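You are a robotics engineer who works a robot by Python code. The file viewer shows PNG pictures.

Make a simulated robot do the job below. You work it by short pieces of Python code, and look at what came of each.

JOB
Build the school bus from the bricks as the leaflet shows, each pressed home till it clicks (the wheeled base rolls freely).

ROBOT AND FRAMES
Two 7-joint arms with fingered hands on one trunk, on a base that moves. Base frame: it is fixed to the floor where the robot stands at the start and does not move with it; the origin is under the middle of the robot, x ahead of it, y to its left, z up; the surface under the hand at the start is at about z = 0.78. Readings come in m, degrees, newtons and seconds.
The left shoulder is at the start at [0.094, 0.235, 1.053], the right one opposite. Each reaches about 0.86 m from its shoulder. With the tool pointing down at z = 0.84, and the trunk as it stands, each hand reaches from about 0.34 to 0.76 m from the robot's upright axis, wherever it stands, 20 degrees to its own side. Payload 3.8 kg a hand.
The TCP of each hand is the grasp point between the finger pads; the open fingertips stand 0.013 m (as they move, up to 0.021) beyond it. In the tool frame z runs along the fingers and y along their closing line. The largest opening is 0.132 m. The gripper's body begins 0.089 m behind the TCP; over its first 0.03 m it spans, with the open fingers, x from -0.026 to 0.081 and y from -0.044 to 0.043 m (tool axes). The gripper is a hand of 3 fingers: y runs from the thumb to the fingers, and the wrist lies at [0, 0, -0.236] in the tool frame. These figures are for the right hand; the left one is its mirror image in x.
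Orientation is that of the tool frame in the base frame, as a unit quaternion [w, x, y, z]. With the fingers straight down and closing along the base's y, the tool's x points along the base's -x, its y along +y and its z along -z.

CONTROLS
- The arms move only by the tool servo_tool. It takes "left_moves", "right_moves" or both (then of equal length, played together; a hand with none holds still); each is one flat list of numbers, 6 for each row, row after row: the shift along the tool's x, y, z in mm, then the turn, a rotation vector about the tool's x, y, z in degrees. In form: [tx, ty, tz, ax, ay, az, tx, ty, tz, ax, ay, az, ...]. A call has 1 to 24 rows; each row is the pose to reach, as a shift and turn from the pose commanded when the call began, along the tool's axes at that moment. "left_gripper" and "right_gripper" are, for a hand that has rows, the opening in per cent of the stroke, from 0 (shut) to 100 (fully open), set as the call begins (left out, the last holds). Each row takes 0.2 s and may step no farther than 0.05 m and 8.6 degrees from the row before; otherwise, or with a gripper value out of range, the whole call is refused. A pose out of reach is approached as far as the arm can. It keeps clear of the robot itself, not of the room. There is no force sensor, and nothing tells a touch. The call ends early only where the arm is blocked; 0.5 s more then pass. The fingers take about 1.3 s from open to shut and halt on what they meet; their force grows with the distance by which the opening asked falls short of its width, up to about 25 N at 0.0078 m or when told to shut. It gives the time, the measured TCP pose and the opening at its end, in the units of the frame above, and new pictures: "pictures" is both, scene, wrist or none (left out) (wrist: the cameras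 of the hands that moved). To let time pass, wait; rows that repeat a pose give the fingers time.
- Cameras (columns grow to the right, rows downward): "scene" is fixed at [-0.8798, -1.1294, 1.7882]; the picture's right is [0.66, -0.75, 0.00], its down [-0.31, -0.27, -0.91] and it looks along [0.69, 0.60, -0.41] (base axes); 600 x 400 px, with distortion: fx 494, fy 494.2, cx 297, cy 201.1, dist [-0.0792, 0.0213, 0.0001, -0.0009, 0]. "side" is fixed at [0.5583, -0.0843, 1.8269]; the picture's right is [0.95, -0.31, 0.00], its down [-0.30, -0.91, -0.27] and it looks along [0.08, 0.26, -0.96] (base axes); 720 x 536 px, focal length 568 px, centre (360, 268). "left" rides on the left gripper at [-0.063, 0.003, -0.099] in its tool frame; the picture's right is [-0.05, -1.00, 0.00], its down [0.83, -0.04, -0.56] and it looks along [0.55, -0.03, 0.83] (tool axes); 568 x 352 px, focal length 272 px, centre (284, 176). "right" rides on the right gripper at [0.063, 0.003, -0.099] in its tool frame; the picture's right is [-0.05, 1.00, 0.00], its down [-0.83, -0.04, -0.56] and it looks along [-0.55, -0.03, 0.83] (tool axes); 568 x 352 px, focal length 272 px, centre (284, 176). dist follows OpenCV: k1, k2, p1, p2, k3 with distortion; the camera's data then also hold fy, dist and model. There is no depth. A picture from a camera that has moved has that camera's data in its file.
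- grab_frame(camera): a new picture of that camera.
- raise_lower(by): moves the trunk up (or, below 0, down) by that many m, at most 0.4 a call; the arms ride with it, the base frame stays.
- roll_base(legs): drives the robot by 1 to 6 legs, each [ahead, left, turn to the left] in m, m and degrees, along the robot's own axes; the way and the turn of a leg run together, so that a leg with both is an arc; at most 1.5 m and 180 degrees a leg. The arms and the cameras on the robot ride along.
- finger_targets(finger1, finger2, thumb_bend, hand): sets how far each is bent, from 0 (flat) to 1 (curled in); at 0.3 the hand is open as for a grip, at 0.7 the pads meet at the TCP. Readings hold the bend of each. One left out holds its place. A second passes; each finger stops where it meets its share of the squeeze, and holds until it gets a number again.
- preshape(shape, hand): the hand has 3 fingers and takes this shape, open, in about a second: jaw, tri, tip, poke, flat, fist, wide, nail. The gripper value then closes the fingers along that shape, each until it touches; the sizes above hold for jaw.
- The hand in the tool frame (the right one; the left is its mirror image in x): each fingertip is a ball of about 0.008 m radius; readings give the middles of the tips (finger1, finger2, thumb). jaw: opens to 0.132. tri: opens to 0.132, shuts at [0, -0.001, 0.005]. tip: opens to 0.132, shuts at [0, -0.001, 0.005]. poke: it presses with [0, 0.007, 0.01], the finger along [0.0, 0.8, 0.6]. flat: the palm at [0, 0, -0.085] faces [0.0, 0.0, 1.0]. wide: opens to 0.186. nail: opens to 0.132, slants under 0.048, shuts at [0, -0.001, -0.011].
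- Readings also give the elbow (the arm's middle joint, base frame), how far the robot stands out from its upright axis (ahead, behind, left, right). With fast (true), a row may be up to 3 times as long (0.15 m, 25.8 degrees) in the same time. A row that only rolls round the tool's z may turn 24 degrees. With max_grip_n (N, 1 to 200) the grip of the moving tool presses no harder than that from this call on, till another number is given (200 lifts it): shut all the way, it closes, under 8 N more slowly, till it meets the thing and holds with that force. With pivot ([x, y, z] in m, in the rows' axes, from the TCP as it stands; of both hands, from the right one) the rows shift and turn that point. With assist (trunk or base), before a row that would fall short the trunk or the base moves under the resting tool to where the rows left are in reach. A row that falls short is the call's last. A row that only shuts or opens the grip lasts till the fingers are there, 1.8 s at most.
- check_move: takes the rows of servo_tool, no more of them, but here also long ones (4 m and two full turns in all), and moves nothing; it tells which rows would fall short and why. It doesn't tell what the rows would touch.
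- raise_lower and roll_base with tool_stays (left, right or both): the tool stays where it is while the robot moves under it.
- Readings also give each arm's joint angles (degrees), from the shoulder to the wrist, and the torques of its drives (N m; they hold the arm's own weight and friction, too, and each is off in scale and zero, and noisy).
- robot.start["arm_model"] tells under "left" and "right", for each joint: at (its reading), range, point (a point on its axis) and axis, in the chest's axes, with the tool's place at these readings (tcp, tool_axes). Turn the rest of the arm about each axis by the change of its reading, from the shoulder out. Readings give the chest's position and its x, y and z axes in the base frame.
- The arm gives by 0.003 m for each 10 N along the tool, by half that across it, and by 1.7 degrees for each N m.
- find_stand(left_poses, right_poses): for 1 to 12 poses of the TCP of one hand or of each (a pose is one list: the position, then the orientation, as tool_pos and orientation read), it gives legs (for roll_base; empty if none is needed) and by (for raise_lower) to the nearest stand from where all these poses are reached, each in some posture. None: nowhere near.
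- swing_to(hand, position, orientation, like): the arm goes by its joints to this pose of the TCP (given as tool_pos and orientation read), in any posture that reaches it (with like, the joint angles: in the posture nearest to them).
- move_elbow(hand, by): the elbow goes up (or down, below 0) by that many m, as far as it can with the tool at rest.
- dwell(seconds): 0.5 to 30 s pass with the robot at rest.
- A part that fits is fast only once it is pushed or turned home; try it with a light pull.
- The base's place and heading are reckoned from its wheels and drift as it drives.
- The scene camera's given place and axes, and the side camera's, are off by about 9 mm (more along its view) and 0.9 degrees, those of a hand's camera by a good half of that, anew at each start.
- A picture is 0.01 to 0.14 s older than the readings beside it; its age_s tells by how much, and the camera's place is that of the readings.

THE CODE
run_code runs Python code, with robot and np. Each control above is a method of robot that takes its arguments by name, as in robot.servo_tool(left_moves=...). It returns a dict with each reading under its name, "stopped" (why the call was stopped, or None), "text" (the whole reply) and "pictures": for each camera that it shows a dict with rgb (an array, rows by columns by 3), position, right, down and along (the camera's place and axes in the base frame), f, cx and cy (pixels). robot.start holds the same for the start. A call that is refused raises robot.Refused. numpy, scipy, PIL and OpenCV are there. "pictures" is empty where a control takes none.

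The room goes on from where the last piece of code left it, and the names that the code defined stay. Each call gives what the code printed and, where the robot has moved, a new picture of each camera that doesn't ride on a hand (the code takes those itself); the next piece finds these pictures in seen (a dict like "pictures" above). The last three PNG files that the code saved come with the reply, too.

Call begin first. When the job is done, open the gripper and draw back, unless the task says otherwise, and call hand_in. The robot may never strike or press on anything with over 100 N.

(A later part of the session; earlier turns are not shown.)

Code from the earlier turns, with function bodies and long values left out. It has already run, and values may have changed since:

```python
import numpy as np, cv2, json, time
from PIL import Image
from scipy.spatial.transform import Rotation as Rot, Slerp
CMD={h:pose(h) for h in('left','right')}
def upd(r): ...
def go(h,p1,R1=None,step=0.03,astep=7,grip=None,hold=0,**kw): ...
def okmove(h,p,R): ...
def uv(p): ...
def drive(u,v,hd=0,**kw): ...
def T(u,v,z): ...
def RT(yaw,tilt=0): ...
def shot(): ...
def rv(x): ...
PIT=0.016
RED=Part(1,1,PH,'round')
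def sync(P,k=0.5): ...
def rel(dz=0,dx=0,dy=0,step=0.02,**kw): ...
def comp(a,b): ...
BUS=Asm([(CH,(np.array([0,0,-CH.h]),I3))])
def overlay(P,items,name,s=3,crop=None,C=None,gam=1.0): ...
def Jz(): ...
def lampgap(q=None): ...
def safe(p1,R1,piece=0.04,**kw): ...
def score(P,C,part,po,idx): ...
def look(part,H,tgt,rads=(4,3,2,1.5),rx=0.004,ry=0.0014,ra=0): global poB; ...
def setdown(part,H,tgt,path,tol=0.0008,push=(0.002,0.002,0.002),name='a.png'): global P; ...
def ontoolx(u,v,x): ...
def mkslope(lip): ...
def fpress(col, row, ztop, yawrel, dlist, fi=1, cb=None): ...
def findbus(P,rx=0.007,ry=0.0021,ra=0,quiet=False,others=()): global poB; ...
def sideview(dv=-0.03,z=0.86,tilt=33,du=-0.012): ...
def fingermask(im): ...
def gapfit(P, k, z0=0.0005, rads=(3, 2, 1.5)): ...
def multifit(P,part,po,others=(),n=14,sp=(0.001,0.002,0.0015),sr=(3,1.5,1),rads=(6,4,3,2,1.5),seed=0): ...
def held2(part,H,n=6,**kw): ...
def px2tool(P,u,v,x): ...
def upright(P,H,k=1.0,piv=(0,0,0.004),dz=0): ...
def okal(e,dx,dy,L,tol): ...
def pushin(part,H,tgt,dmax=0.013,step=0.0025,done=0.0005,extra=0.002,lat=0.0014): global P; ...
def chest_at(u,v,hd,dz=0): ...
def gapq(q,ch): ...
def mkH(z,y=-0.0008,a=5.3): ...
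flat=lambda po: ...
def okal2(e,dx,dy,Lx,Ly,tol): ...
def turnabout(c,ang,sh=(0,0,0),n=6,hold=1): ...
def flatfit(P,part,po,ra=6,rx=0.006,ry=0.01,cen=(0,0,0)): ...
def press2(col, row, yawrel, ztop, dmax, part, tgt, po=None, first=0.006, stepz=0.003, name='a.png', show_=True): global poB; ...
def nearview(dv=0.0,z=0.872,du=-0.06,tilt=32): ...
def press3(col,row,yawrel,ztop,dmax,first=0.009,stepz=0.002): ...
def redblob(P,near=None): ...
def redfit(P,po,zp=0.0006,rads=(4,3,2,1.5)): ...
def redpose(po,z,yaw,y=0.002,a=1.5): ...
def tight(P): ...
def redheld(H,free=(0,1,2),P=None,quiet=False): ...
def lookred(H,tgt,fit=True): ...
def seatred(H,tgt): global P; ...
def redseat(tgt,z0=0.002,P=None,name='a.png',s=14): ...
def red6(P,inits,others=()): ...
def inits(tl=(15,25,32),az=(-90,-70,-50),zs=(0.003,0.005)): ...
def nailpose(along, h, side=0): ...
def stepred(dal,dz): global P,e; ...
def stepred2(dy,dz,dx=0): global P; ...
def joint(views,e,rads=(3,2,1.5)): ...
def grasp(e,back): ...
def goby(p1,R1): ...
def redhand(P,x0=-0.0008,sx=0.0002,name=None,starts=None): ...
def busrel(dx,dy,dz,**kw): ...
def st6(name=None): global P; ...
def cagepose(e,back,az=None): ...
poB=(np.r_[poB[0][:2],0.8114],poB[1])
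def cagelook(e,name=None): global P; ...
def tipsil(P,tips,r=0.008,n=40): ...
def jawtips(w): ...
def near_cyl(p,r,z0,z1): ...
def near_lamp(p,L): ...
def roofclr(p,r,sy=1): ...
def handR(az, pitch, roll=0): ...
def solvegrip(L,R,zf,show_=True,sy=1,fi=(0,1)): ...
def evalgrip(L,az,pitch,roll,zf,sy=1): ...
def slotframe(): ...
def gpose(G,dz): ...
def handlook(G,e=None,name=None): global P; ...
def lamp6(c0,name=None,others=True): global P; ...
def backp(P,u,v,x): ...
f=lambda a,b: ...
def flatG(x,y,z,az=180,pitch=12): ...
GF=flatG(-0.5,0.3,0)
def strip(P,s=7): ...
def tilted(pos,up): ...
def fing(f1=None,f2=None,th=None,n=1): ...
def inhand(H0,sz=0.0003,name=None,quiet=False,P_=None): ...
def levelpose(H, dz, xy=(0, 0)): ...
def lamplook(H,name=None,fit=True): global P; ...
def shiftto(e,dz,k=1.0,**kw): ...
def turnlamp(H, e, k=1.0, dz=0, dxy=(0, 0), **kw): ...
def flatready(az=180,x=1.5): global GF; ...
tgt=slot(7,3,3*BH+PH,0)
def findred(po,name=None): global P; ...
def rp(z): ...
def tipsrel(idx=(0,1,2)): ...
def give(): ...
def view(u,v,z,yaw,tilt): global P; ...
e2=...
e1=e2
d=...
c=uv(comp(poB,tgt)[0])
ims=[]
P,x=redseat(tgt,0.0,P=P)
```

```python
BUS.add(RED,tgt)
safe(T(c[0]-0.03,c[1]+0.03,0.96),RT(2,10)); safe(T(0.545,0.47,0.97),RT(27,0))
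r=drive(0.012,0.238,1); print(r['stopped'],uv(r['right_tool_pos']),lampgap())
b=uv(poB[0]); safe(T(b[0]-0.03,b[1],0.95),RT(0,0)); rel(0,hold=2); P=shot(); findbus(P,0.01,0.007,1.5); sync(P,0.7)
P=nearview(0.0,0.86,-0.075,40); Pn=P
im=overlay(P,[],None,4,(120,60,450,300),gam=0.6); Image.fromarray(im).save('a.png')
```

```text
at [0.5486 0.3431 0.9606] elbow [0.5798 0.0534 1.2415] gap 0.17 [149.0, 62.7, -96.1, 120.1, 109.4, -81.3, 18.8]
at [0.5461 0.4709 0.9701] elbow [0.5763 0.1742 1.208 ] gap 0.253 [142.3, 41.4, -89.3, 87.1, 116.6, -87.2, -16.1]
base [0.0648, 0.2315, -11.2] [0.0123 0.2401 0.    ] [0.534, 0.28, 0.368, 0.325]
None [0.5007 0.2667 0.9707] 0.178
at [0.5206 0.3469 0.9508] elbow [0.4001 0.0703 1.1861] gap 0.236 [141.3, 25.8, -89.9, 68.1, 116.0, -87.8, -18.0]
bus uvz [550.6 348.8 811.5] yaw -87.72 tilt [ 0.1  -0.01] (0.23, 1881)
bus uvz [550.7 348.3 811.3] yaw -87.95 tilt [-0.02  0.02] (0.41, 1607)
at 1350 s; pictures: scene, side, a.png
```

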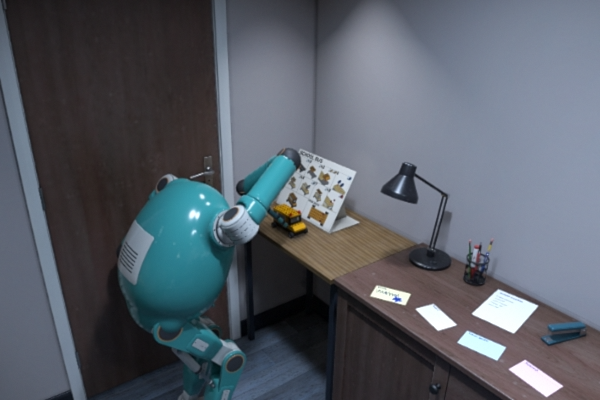

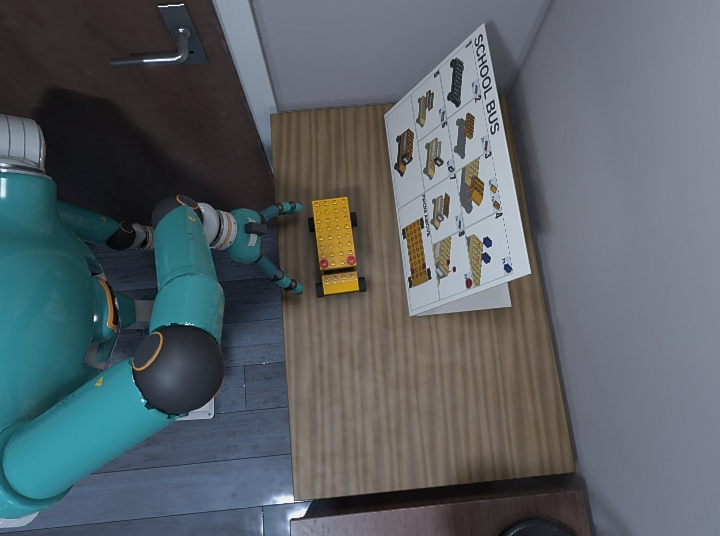

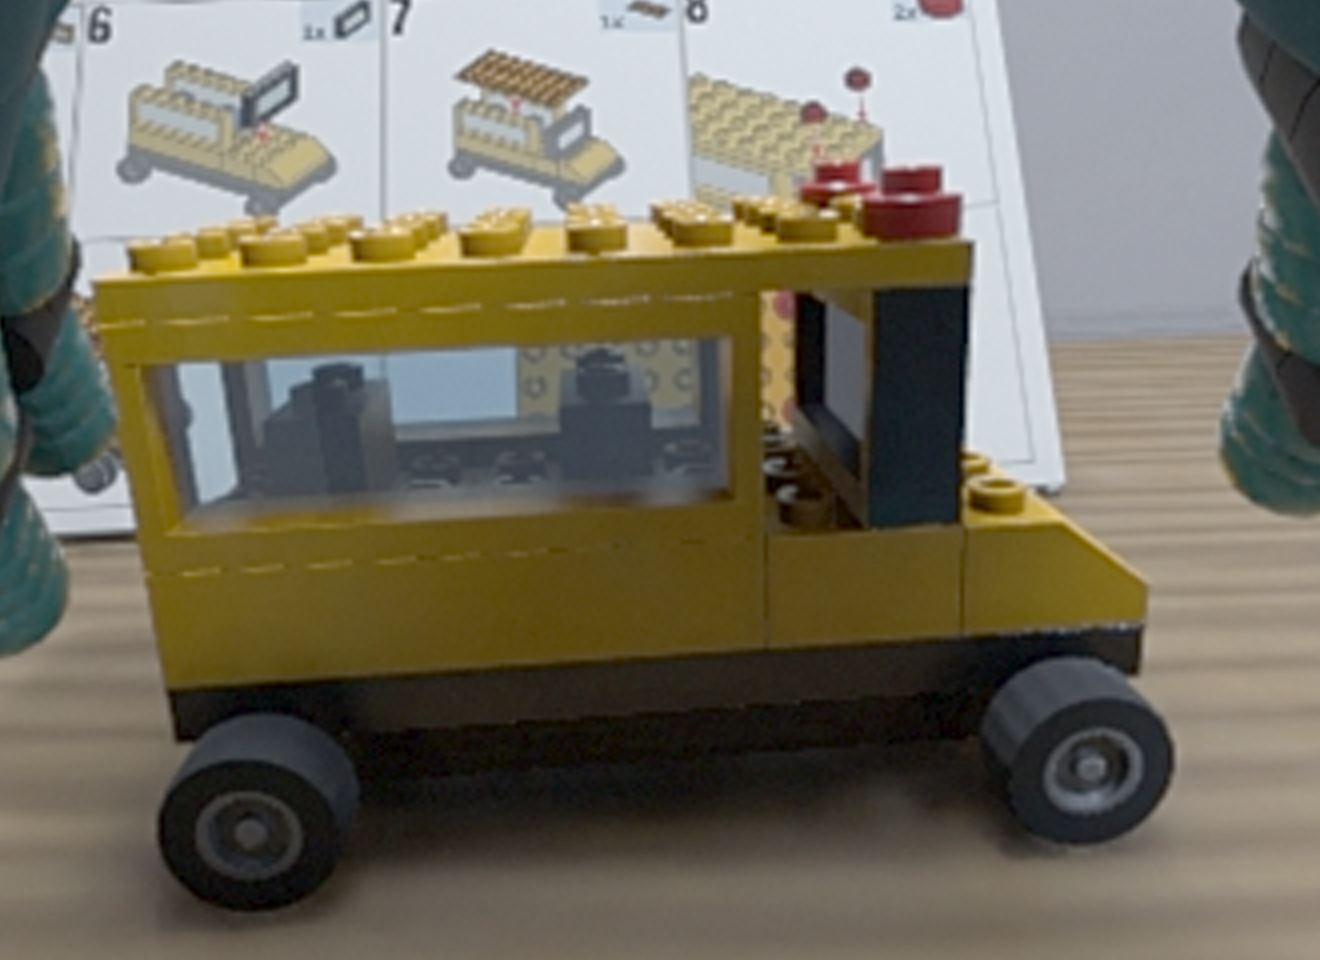

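```python
for k in (1,3,4,8,9,10,11,12):
    try: gapfit(Pn,k,0.0)
    except Exception as ex: print(k,ex)
def safer(p1,R1,piece=0.025,apiece=10,lim=0.05):
    p0,R0=CMD['right']; p1=np.array(p1,float)
    if not okmove('right',p1,R1): return False
    w=Rot.from_matrix(R1@R0.T).as_rotvec(); n=int(max(1,np.ceil(np.linalg.norm(p1-p0)/piece),np.ceil(np.degrees(np.linalg.norm(w))/apiece)))
    for i in range(1,n+1):
        r=go('right',p0+(p1-p0)*i/n,rv(w*i/n)@R0,step=0.025)
        if lampgap()<lim or r['stopped']: print('stop',i,n,lampgap()); return False
    print('at',uv(r['right_tool_pos']),'elbow',uv(r['right_elbow']),lampgap()); return True
b=uv(poB[0])
ok=safer(T(b[0]-0.06,b[1],0.93),RT(0,15)) and safer(T(b[0],b[1]-0.04,0.95),RT(30,0)) and safer(T(b[0]+0.005,b[1]-0.08,0.94),RT(92,5)) and safer(T(b[0]+0.01,b[1]-0.095,0.875),RT(92,28))
rel(0,hold=2); P=shot(); findbus(P); Pf=P
Image.fromarray(overlay(P,[],None,5,(170,70,400,300),gam=0.55)).save('a.png')
```

```text
numpy/_core/fromnumeric.py:3860: RuntimeWarning: Mean of empty slice.
  return _methods._mean(a, axis=axis, dtype=dtype,
numpy/_core/_methods.py:144: RuntimeWarning: invalid value encountered in scalar divide
  ret = ret.dtype.type(ret / rcount)
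item 1 gap 0.00 mm tilt [0. 0.] nan 0
item 3 gap -0.05 mm tilt [-0.28  0.66] 0.24 70
item 4 gap -0.65 mm tilt [-1.12 -0.78] 0.13 97
item 8 gap -0.19 mm tilt [0.04 0.2 ] 0.22 64
item 9 gap -0.02 mm tilt [-1.29  0.67] 0.35 78
item 10 gap 0.08 mm tilt [ 0.47 -0.12] 0.46 578
item 11 gap 0.01 mm tilt [0.24 0.28] 0.4 45
item 12 gap -0.42 mm tilt [-0.66 -0.58] 0.21 44
at [0.4894 0.3485 0.9293] elbow [0.39   0.0596 1.218 ] 0.236
at [0.5498 0.3074 0.9488] elbow [0.409  0.0413 1.1772] 0.205
at [0.5559 0.2679 0.9393] elbow [ 0.4191 -0.0184  1.1596] 0.153
at [0.5609 0.2539 0.8721] elbow [ 0.4072 -0.1164  1.0872] 0.101
bus uvz [549.6 348.9 810.7] yaw -87.71 tilt [0.01 0.01] (0.32, 1440)
at 1365 s; pictures: scene, side, a.png
```

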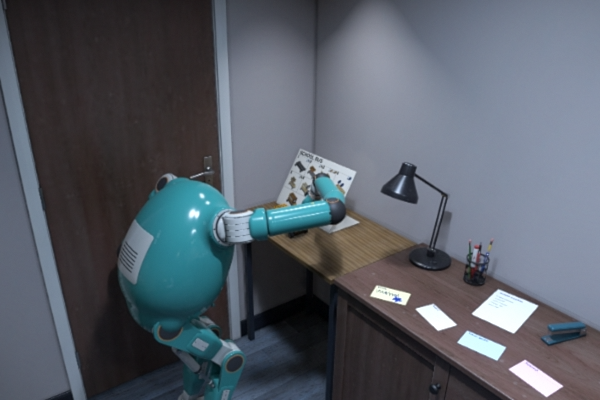

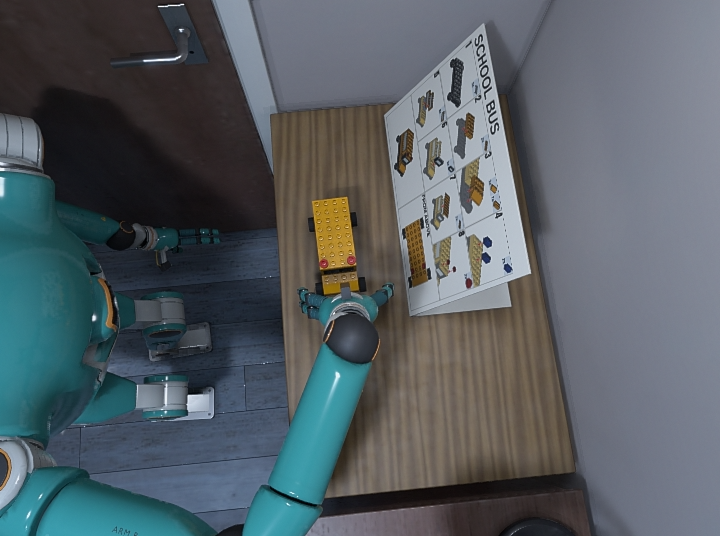

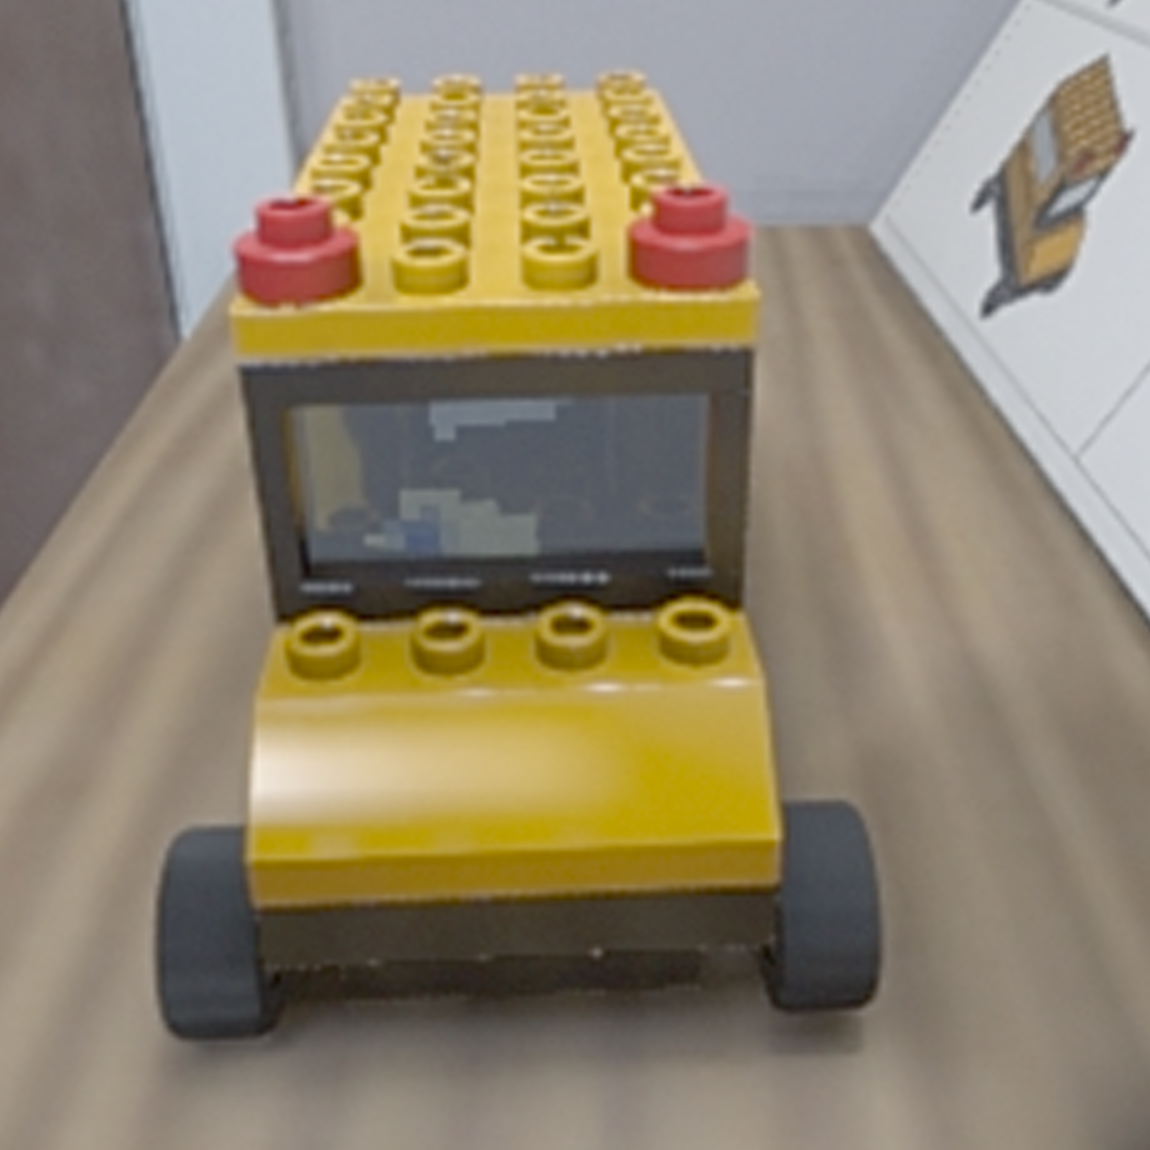

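```python
for k in (4,9,10,11,12): gapfit(Pf,k,0.0)
ok=safer(T(b[0]+0.005,b[1]-0.08,0.945),RT(92,5)) and safer(T(b[0],b[1]-0.0,0.96),RT(0,0))
# leaflet
ok=ok and safer(T(b[0]+0.03,b[1]+0.03,0.96),RT(0,30)); rel(0,hold=2); P=shot(); Image.fromarray(overlay(P,[],None,3,gam=0.9)).save('l.png')
ok=ok and safer(T(b[0],b[1]+0.03,0.96),RT(0,0)) and safer(T(b[0],b[1]+0.08,0.95),RT(-88,0))
print(ok)
for dv,z,t in ((0.125,0.885,15),(0.12,0.89,8),(0.115,0.90,0),(0.10,0.91,0)):
    if okmove('right',T(b[0],b[1]+dv,z),RT(-88,t)): print(dv,z,t); break
print([(i,(t_[0]/PIT+[4.5,1.5,0]).round(2).tolist()) for i,(p_,t_) in enumerate(BUS.items)])
```

```text
item 4 gap 0.07 mm tilt [-0.02 -1.48] 0.24 241
item 9 gap -1.20 mm tilt [-0.02 -1.84] 0.18 46
item 10 gap 0.18 mm tilt [-0.06  0.25] 0.3 774
item 11 gap -0.10 mm tilt [ 0.36 -0.05] 0.39 44
item 12 gap -0.11 mm tilt [ 0.03 -0.08] 0.4 47
at [0.5546 0.2676 0.9434] elbow [ 0.4169 -0.0188  1.1601] 0.152
at [0.5526 0.3474 0.9574] elbow [0.4008 0.0899 1.1826] 0.251
at [0.5805 0.3768 0.9581] elbow [0.3819 0.0958 1.2204] 0.276
at [0.5509 0.3779 0.9591] elbow [0.3925 0.1266 1.1719] 0.287
at [0.5508 0.429  0.9498] elbow [0.3481 0.2121 1.138 ] 0.372
True
right hand would fall short: row 1 (row 1: the arm is stretched; short by 0.075 m and 15.0 degrees; no clear posture reaches the last pose from here; it does with the base 0.2 m ahead and 0.0 to the left; it does with the tool turned by [17.0, -24.0, 5.0] degrees about the base axes; with assist the robot looks for a place from which the rows are in reach)
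right hand would fall short: row 1 (row 1: the arm is stretched; short by 0.067 m and 8.0 degrees; no clear posture reaches the last pose from here; it does with the base 0.071 m ahead and 0.071 to the left; it does with the tool turned by [17.0, -25.0, 3.0] degrees about the base axes; with assist the robot looks for a place from which the rows are in reach)
right hand would fall short: row 1 (row 1: the arm is stretched; short by 0.05 m and 0.0 degrees; no clear posture reaches the last pose from here; it does with the base 0.1 m ahead and 0.0 to the left; it does with the tool turned by [8.0, -12.0, 0.0] degrees about the base axes; with assist the robot looks for a place from which the rows are in reach)
right hand would fall short: row 1 (row 1: the arm is stretched; short by 0.023 m and 0.0 degrees; no clear posture reaches the last pose from here; it does with the base 0.1 m ahead and 0.0 to the left; it does with the tool turned by [8.0, -12.0, 0.0] degrees about the base axes; with assist the robot looks for a place from which the rows are in reach)
[(0, [4.5, 1.5, -0.61]), (1, [2.5, 2.5, 0.0]), (2, [2.5, 0.5, 0.0]), (3, [6.5, 1.5, 0.0]), (4, [8.5, 1.5, 0.0]), (5, [1.0, 1.5, 1.2]), (6, [4.0, 1.5, 1.2]), (7, [2.5, 3.0, 1.2]), (8, [2.5, 0.0, 1.2]), (9, [7.0, 1.5, 1.2]), (10, [3.5, 1.5, 3.6]), (11, [7.0, 0.0, 4.0]), (12, [7.0, 3.0, 4.0])]
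at 1389 s; pictures: scene, side, l.png
```

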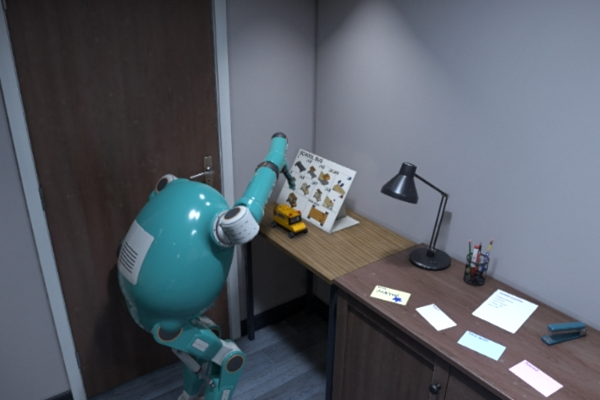

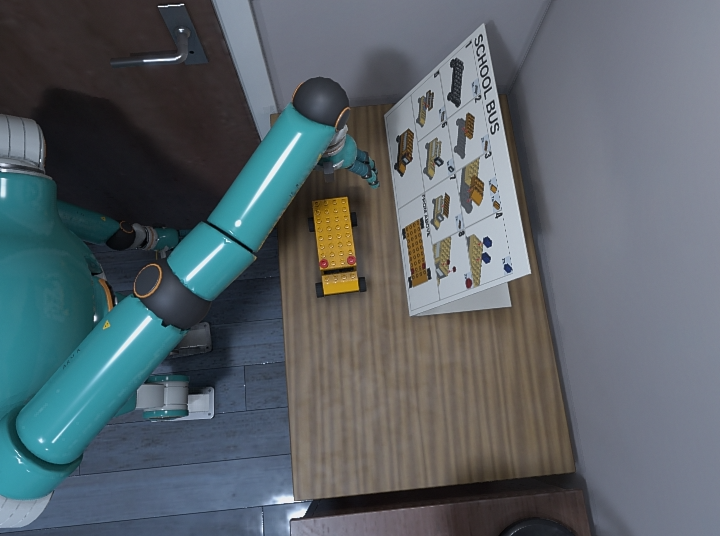

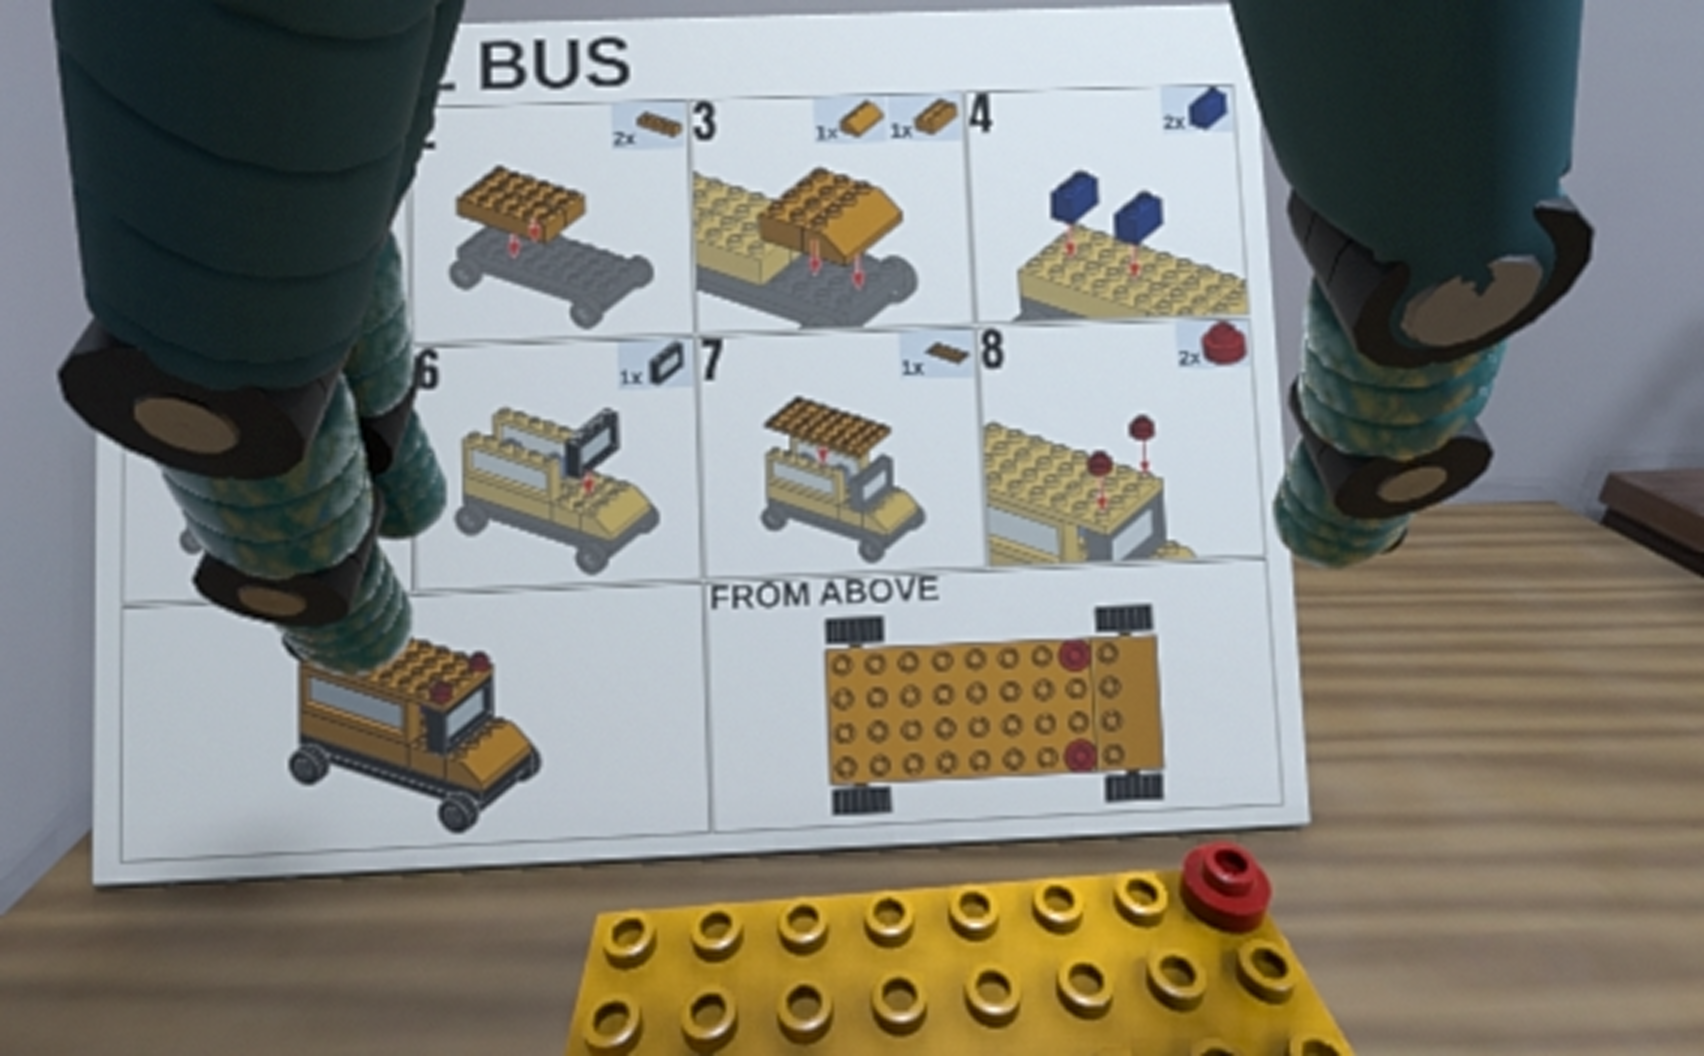

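```python
ok=safer(T(0.50,0.27,0.96),RT(-60,0))
r=drive(0.1135,0.234,27); print(r['stopped'],uv(r['right_tool_pos']),lampgap())
for dv,z,t in ((0.12,0.885,18),(0.12,0.89,10),(0.115,0.90,0)):
    if okmove('right',T(b[0]+0.01,b[1]+dv,z),RT(-88,t)): print(dv,z,t); break
ok=safer(T(b[0]+0.01,b[1]+dv,0.95),RT(-88,0)) and safer(T(b[0]+0.01,b[1]+dv,z),RT(-88,t))
rel(0,hold=2); P=shot(); findbus(P,0.01,0.007,1.5); Pr=P
for k in (1,2,5,7,8,10):
    try: gapfit(Pr,k,0.0)
    except Exception as ex: print(k,ex)
Image.fromarray(overlay(P,[],None,5,(160,70,410,310),gam=0.5)).save('a.png')
```

```text
at [0.5003 0.2686 0.9583] elbow [ 0.3916 -0.0097  1.2202] 0.19
base [0.1578, 0.2048, 14.3] [0.1089 0.2345 0.    ] [0.573, 0.28, 0.37, 0.323]
None [0.5404 0.4701 0.9566] 0.258
0.12 0.885 18
at [0.5603 0.4698 0.9497] elbow [0.5518 0.1763 1.2357] 0.262
at [0.5604 0.4684 0.885 ] elbow [0.5347 0.2512 1.1889] 0.291
bus uvz [551.8 344.7 812.3] yaw -88.01 tilt [-0.02 -0.06] (0.29, 1550)
item 1 gap -0.74 mm tilt [-0.66  0.61] 0.24 58
item 2 gap -0.17 mm tilt [0.29 0.29] 0.2 49
item 5 gap -0.05 mm tilt [-0.98  0.51] 0.27 45
item 7 gap -0.13 mm tilt [0.82 0.08] 0.14 48
item 8 gap 0.09 mm tilt [-0.28 -0.15] 0.17 48
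item 10 gap 0.24 mm tilt [ 0.05 -0.11] 0.3 913
at 1404 s; pictures: scene, side, a.png
```

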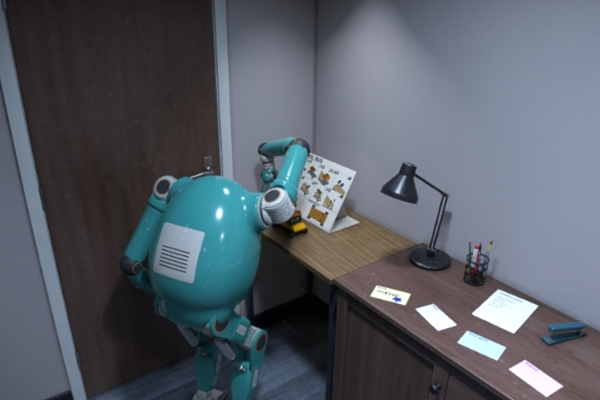

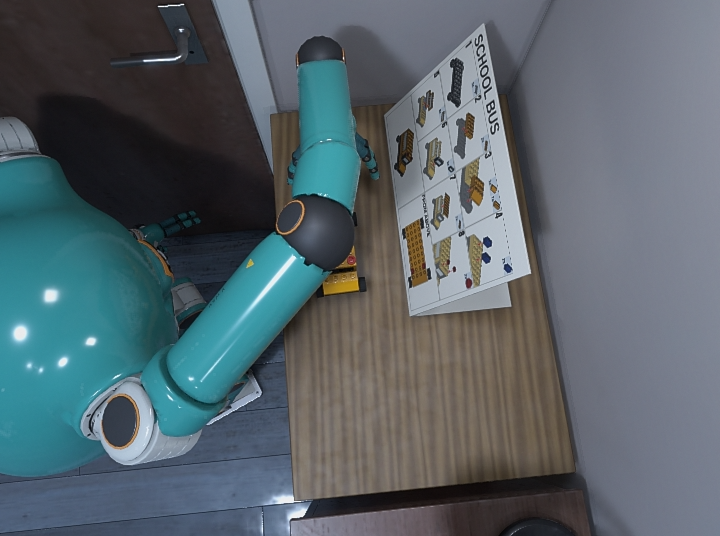

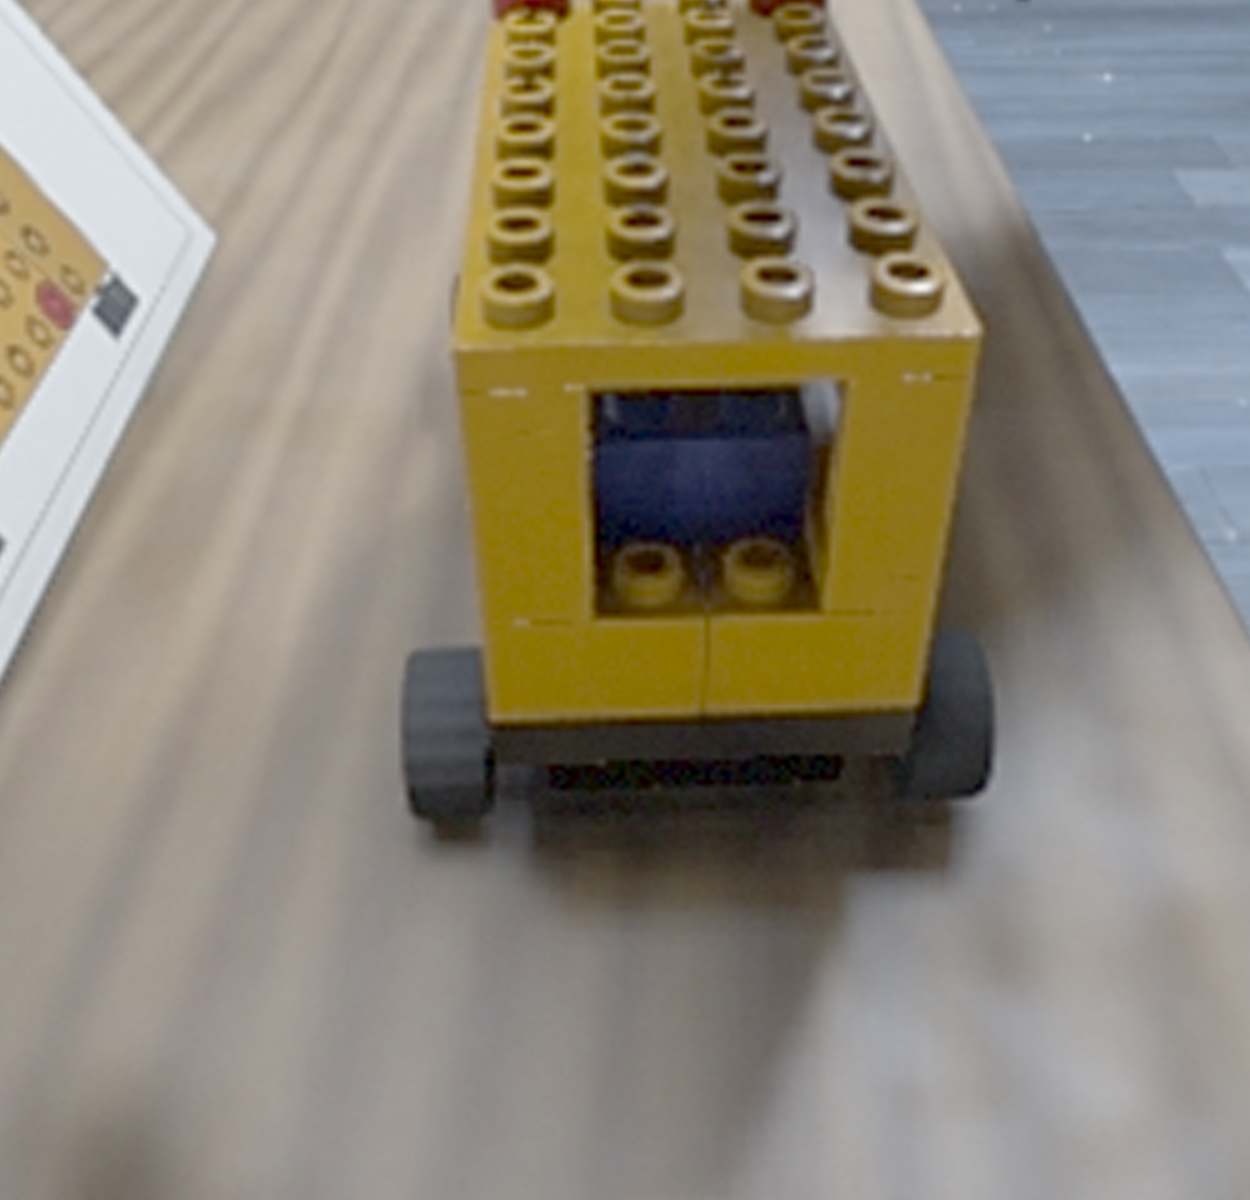

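```python
ok=safer(T(b[0]+0.01,b[1]+0.12,0.96),RT(-88,0)) and safer(T(0.54,0.47,0.97),RT(0,0))
r=drive(0.012,0.238,1); print(r['stopped'],lampgap())
ok=safer(T(0.40,0.10,0.99),RT(0,0)); r=upd(robot.dwell(seconds=2)); print(ok,r['right_width'],r['left_width'],uv(r['right_tool_pos']))
out=[]
for cn in ('scene','side'):
    a=robot.start['pictures'][cn]['rgb']; b_=robot.grab_frame(camera=cn)['pictures'][cn]['rgb']
    out.append(np.hstack([a,b_,np.clip(np.abs(a.astype(int)-b_)*3,0,255).astype(np.uint8)]))
Image.fromarray(out[0]).save('a.png'); Image.fromarray(out[1]).save('b.png')
```

```text
at [0.561  0.4684 0.9609] elbow [0.5484 0.1731 1.2402] 0.262
at [0.5397 0.4706 0.9693] elbow [0.5664 0.1743 1.215 ] 0.256
base [0.064, 0.2262, -11.5] [0.0127 0.2347 0.    ] [0.544, 0.28, 0.369, 0.322]
None 0.179
at [0.4018 0.0996 0.9894] elbow [ 0.3229 -0.1912  1.2093] 0.165
True 0.1307 0.1319 [0.4021 0.0998 0.9893]
at 1424 s; pictures: scene, side, a.png
```

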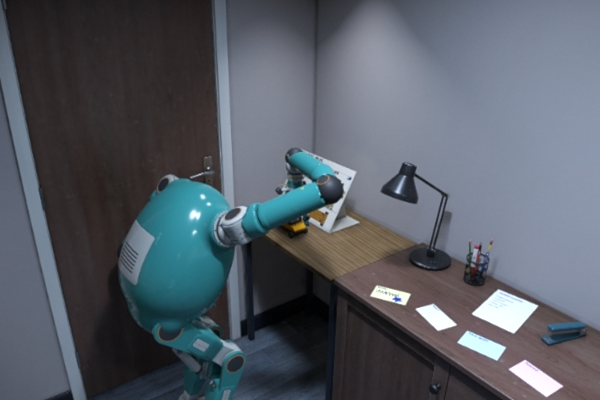

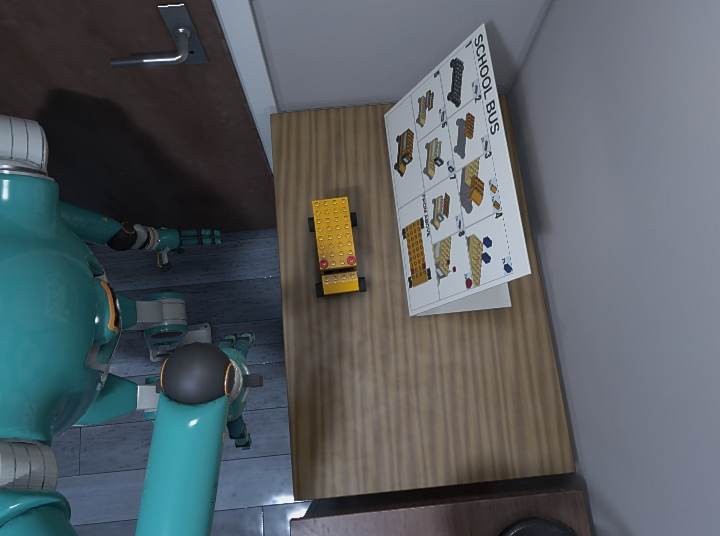

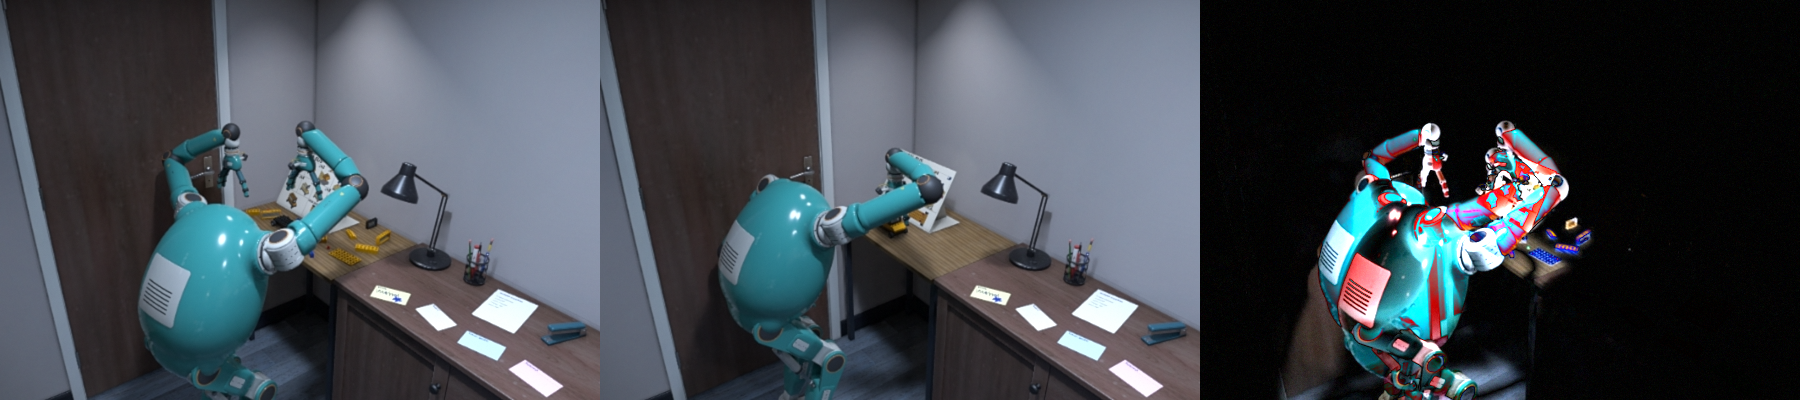

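```python
a=robot.start['pictures']['side']['rgb']; b_=seen['side']['rgb']
Image.fromarray(np.hstack([a[:,250:620],b_[:,250:620],np.clip(np.abs(a.astype(int)-b_)*3,0,255).astype(np.uint8)[:,250:620]])).save('c.png')
```

```text
at 1424 s; pictures: c.png
```

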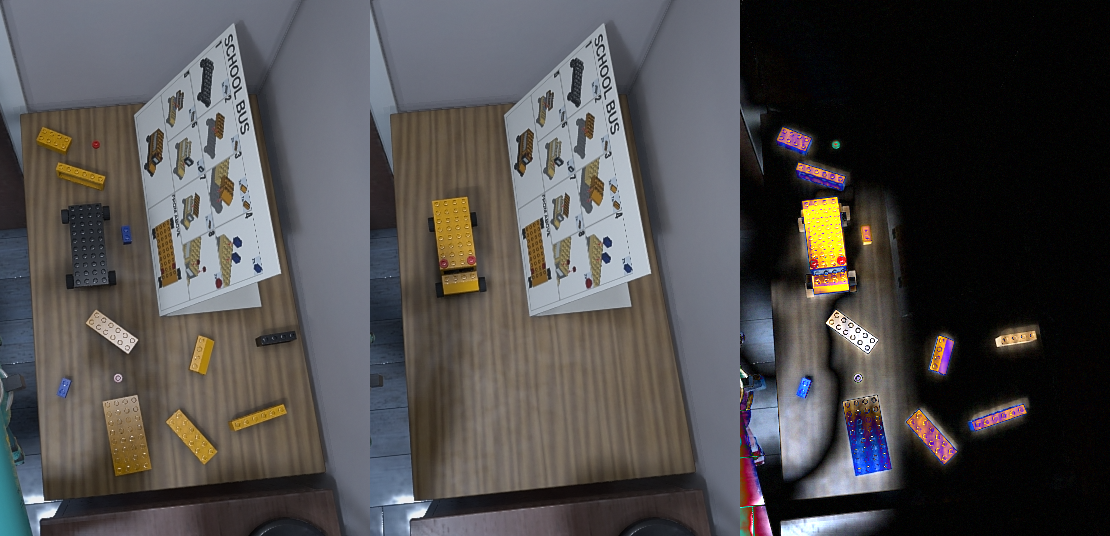

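Request:
hand_in()

```text
Handed in.
```

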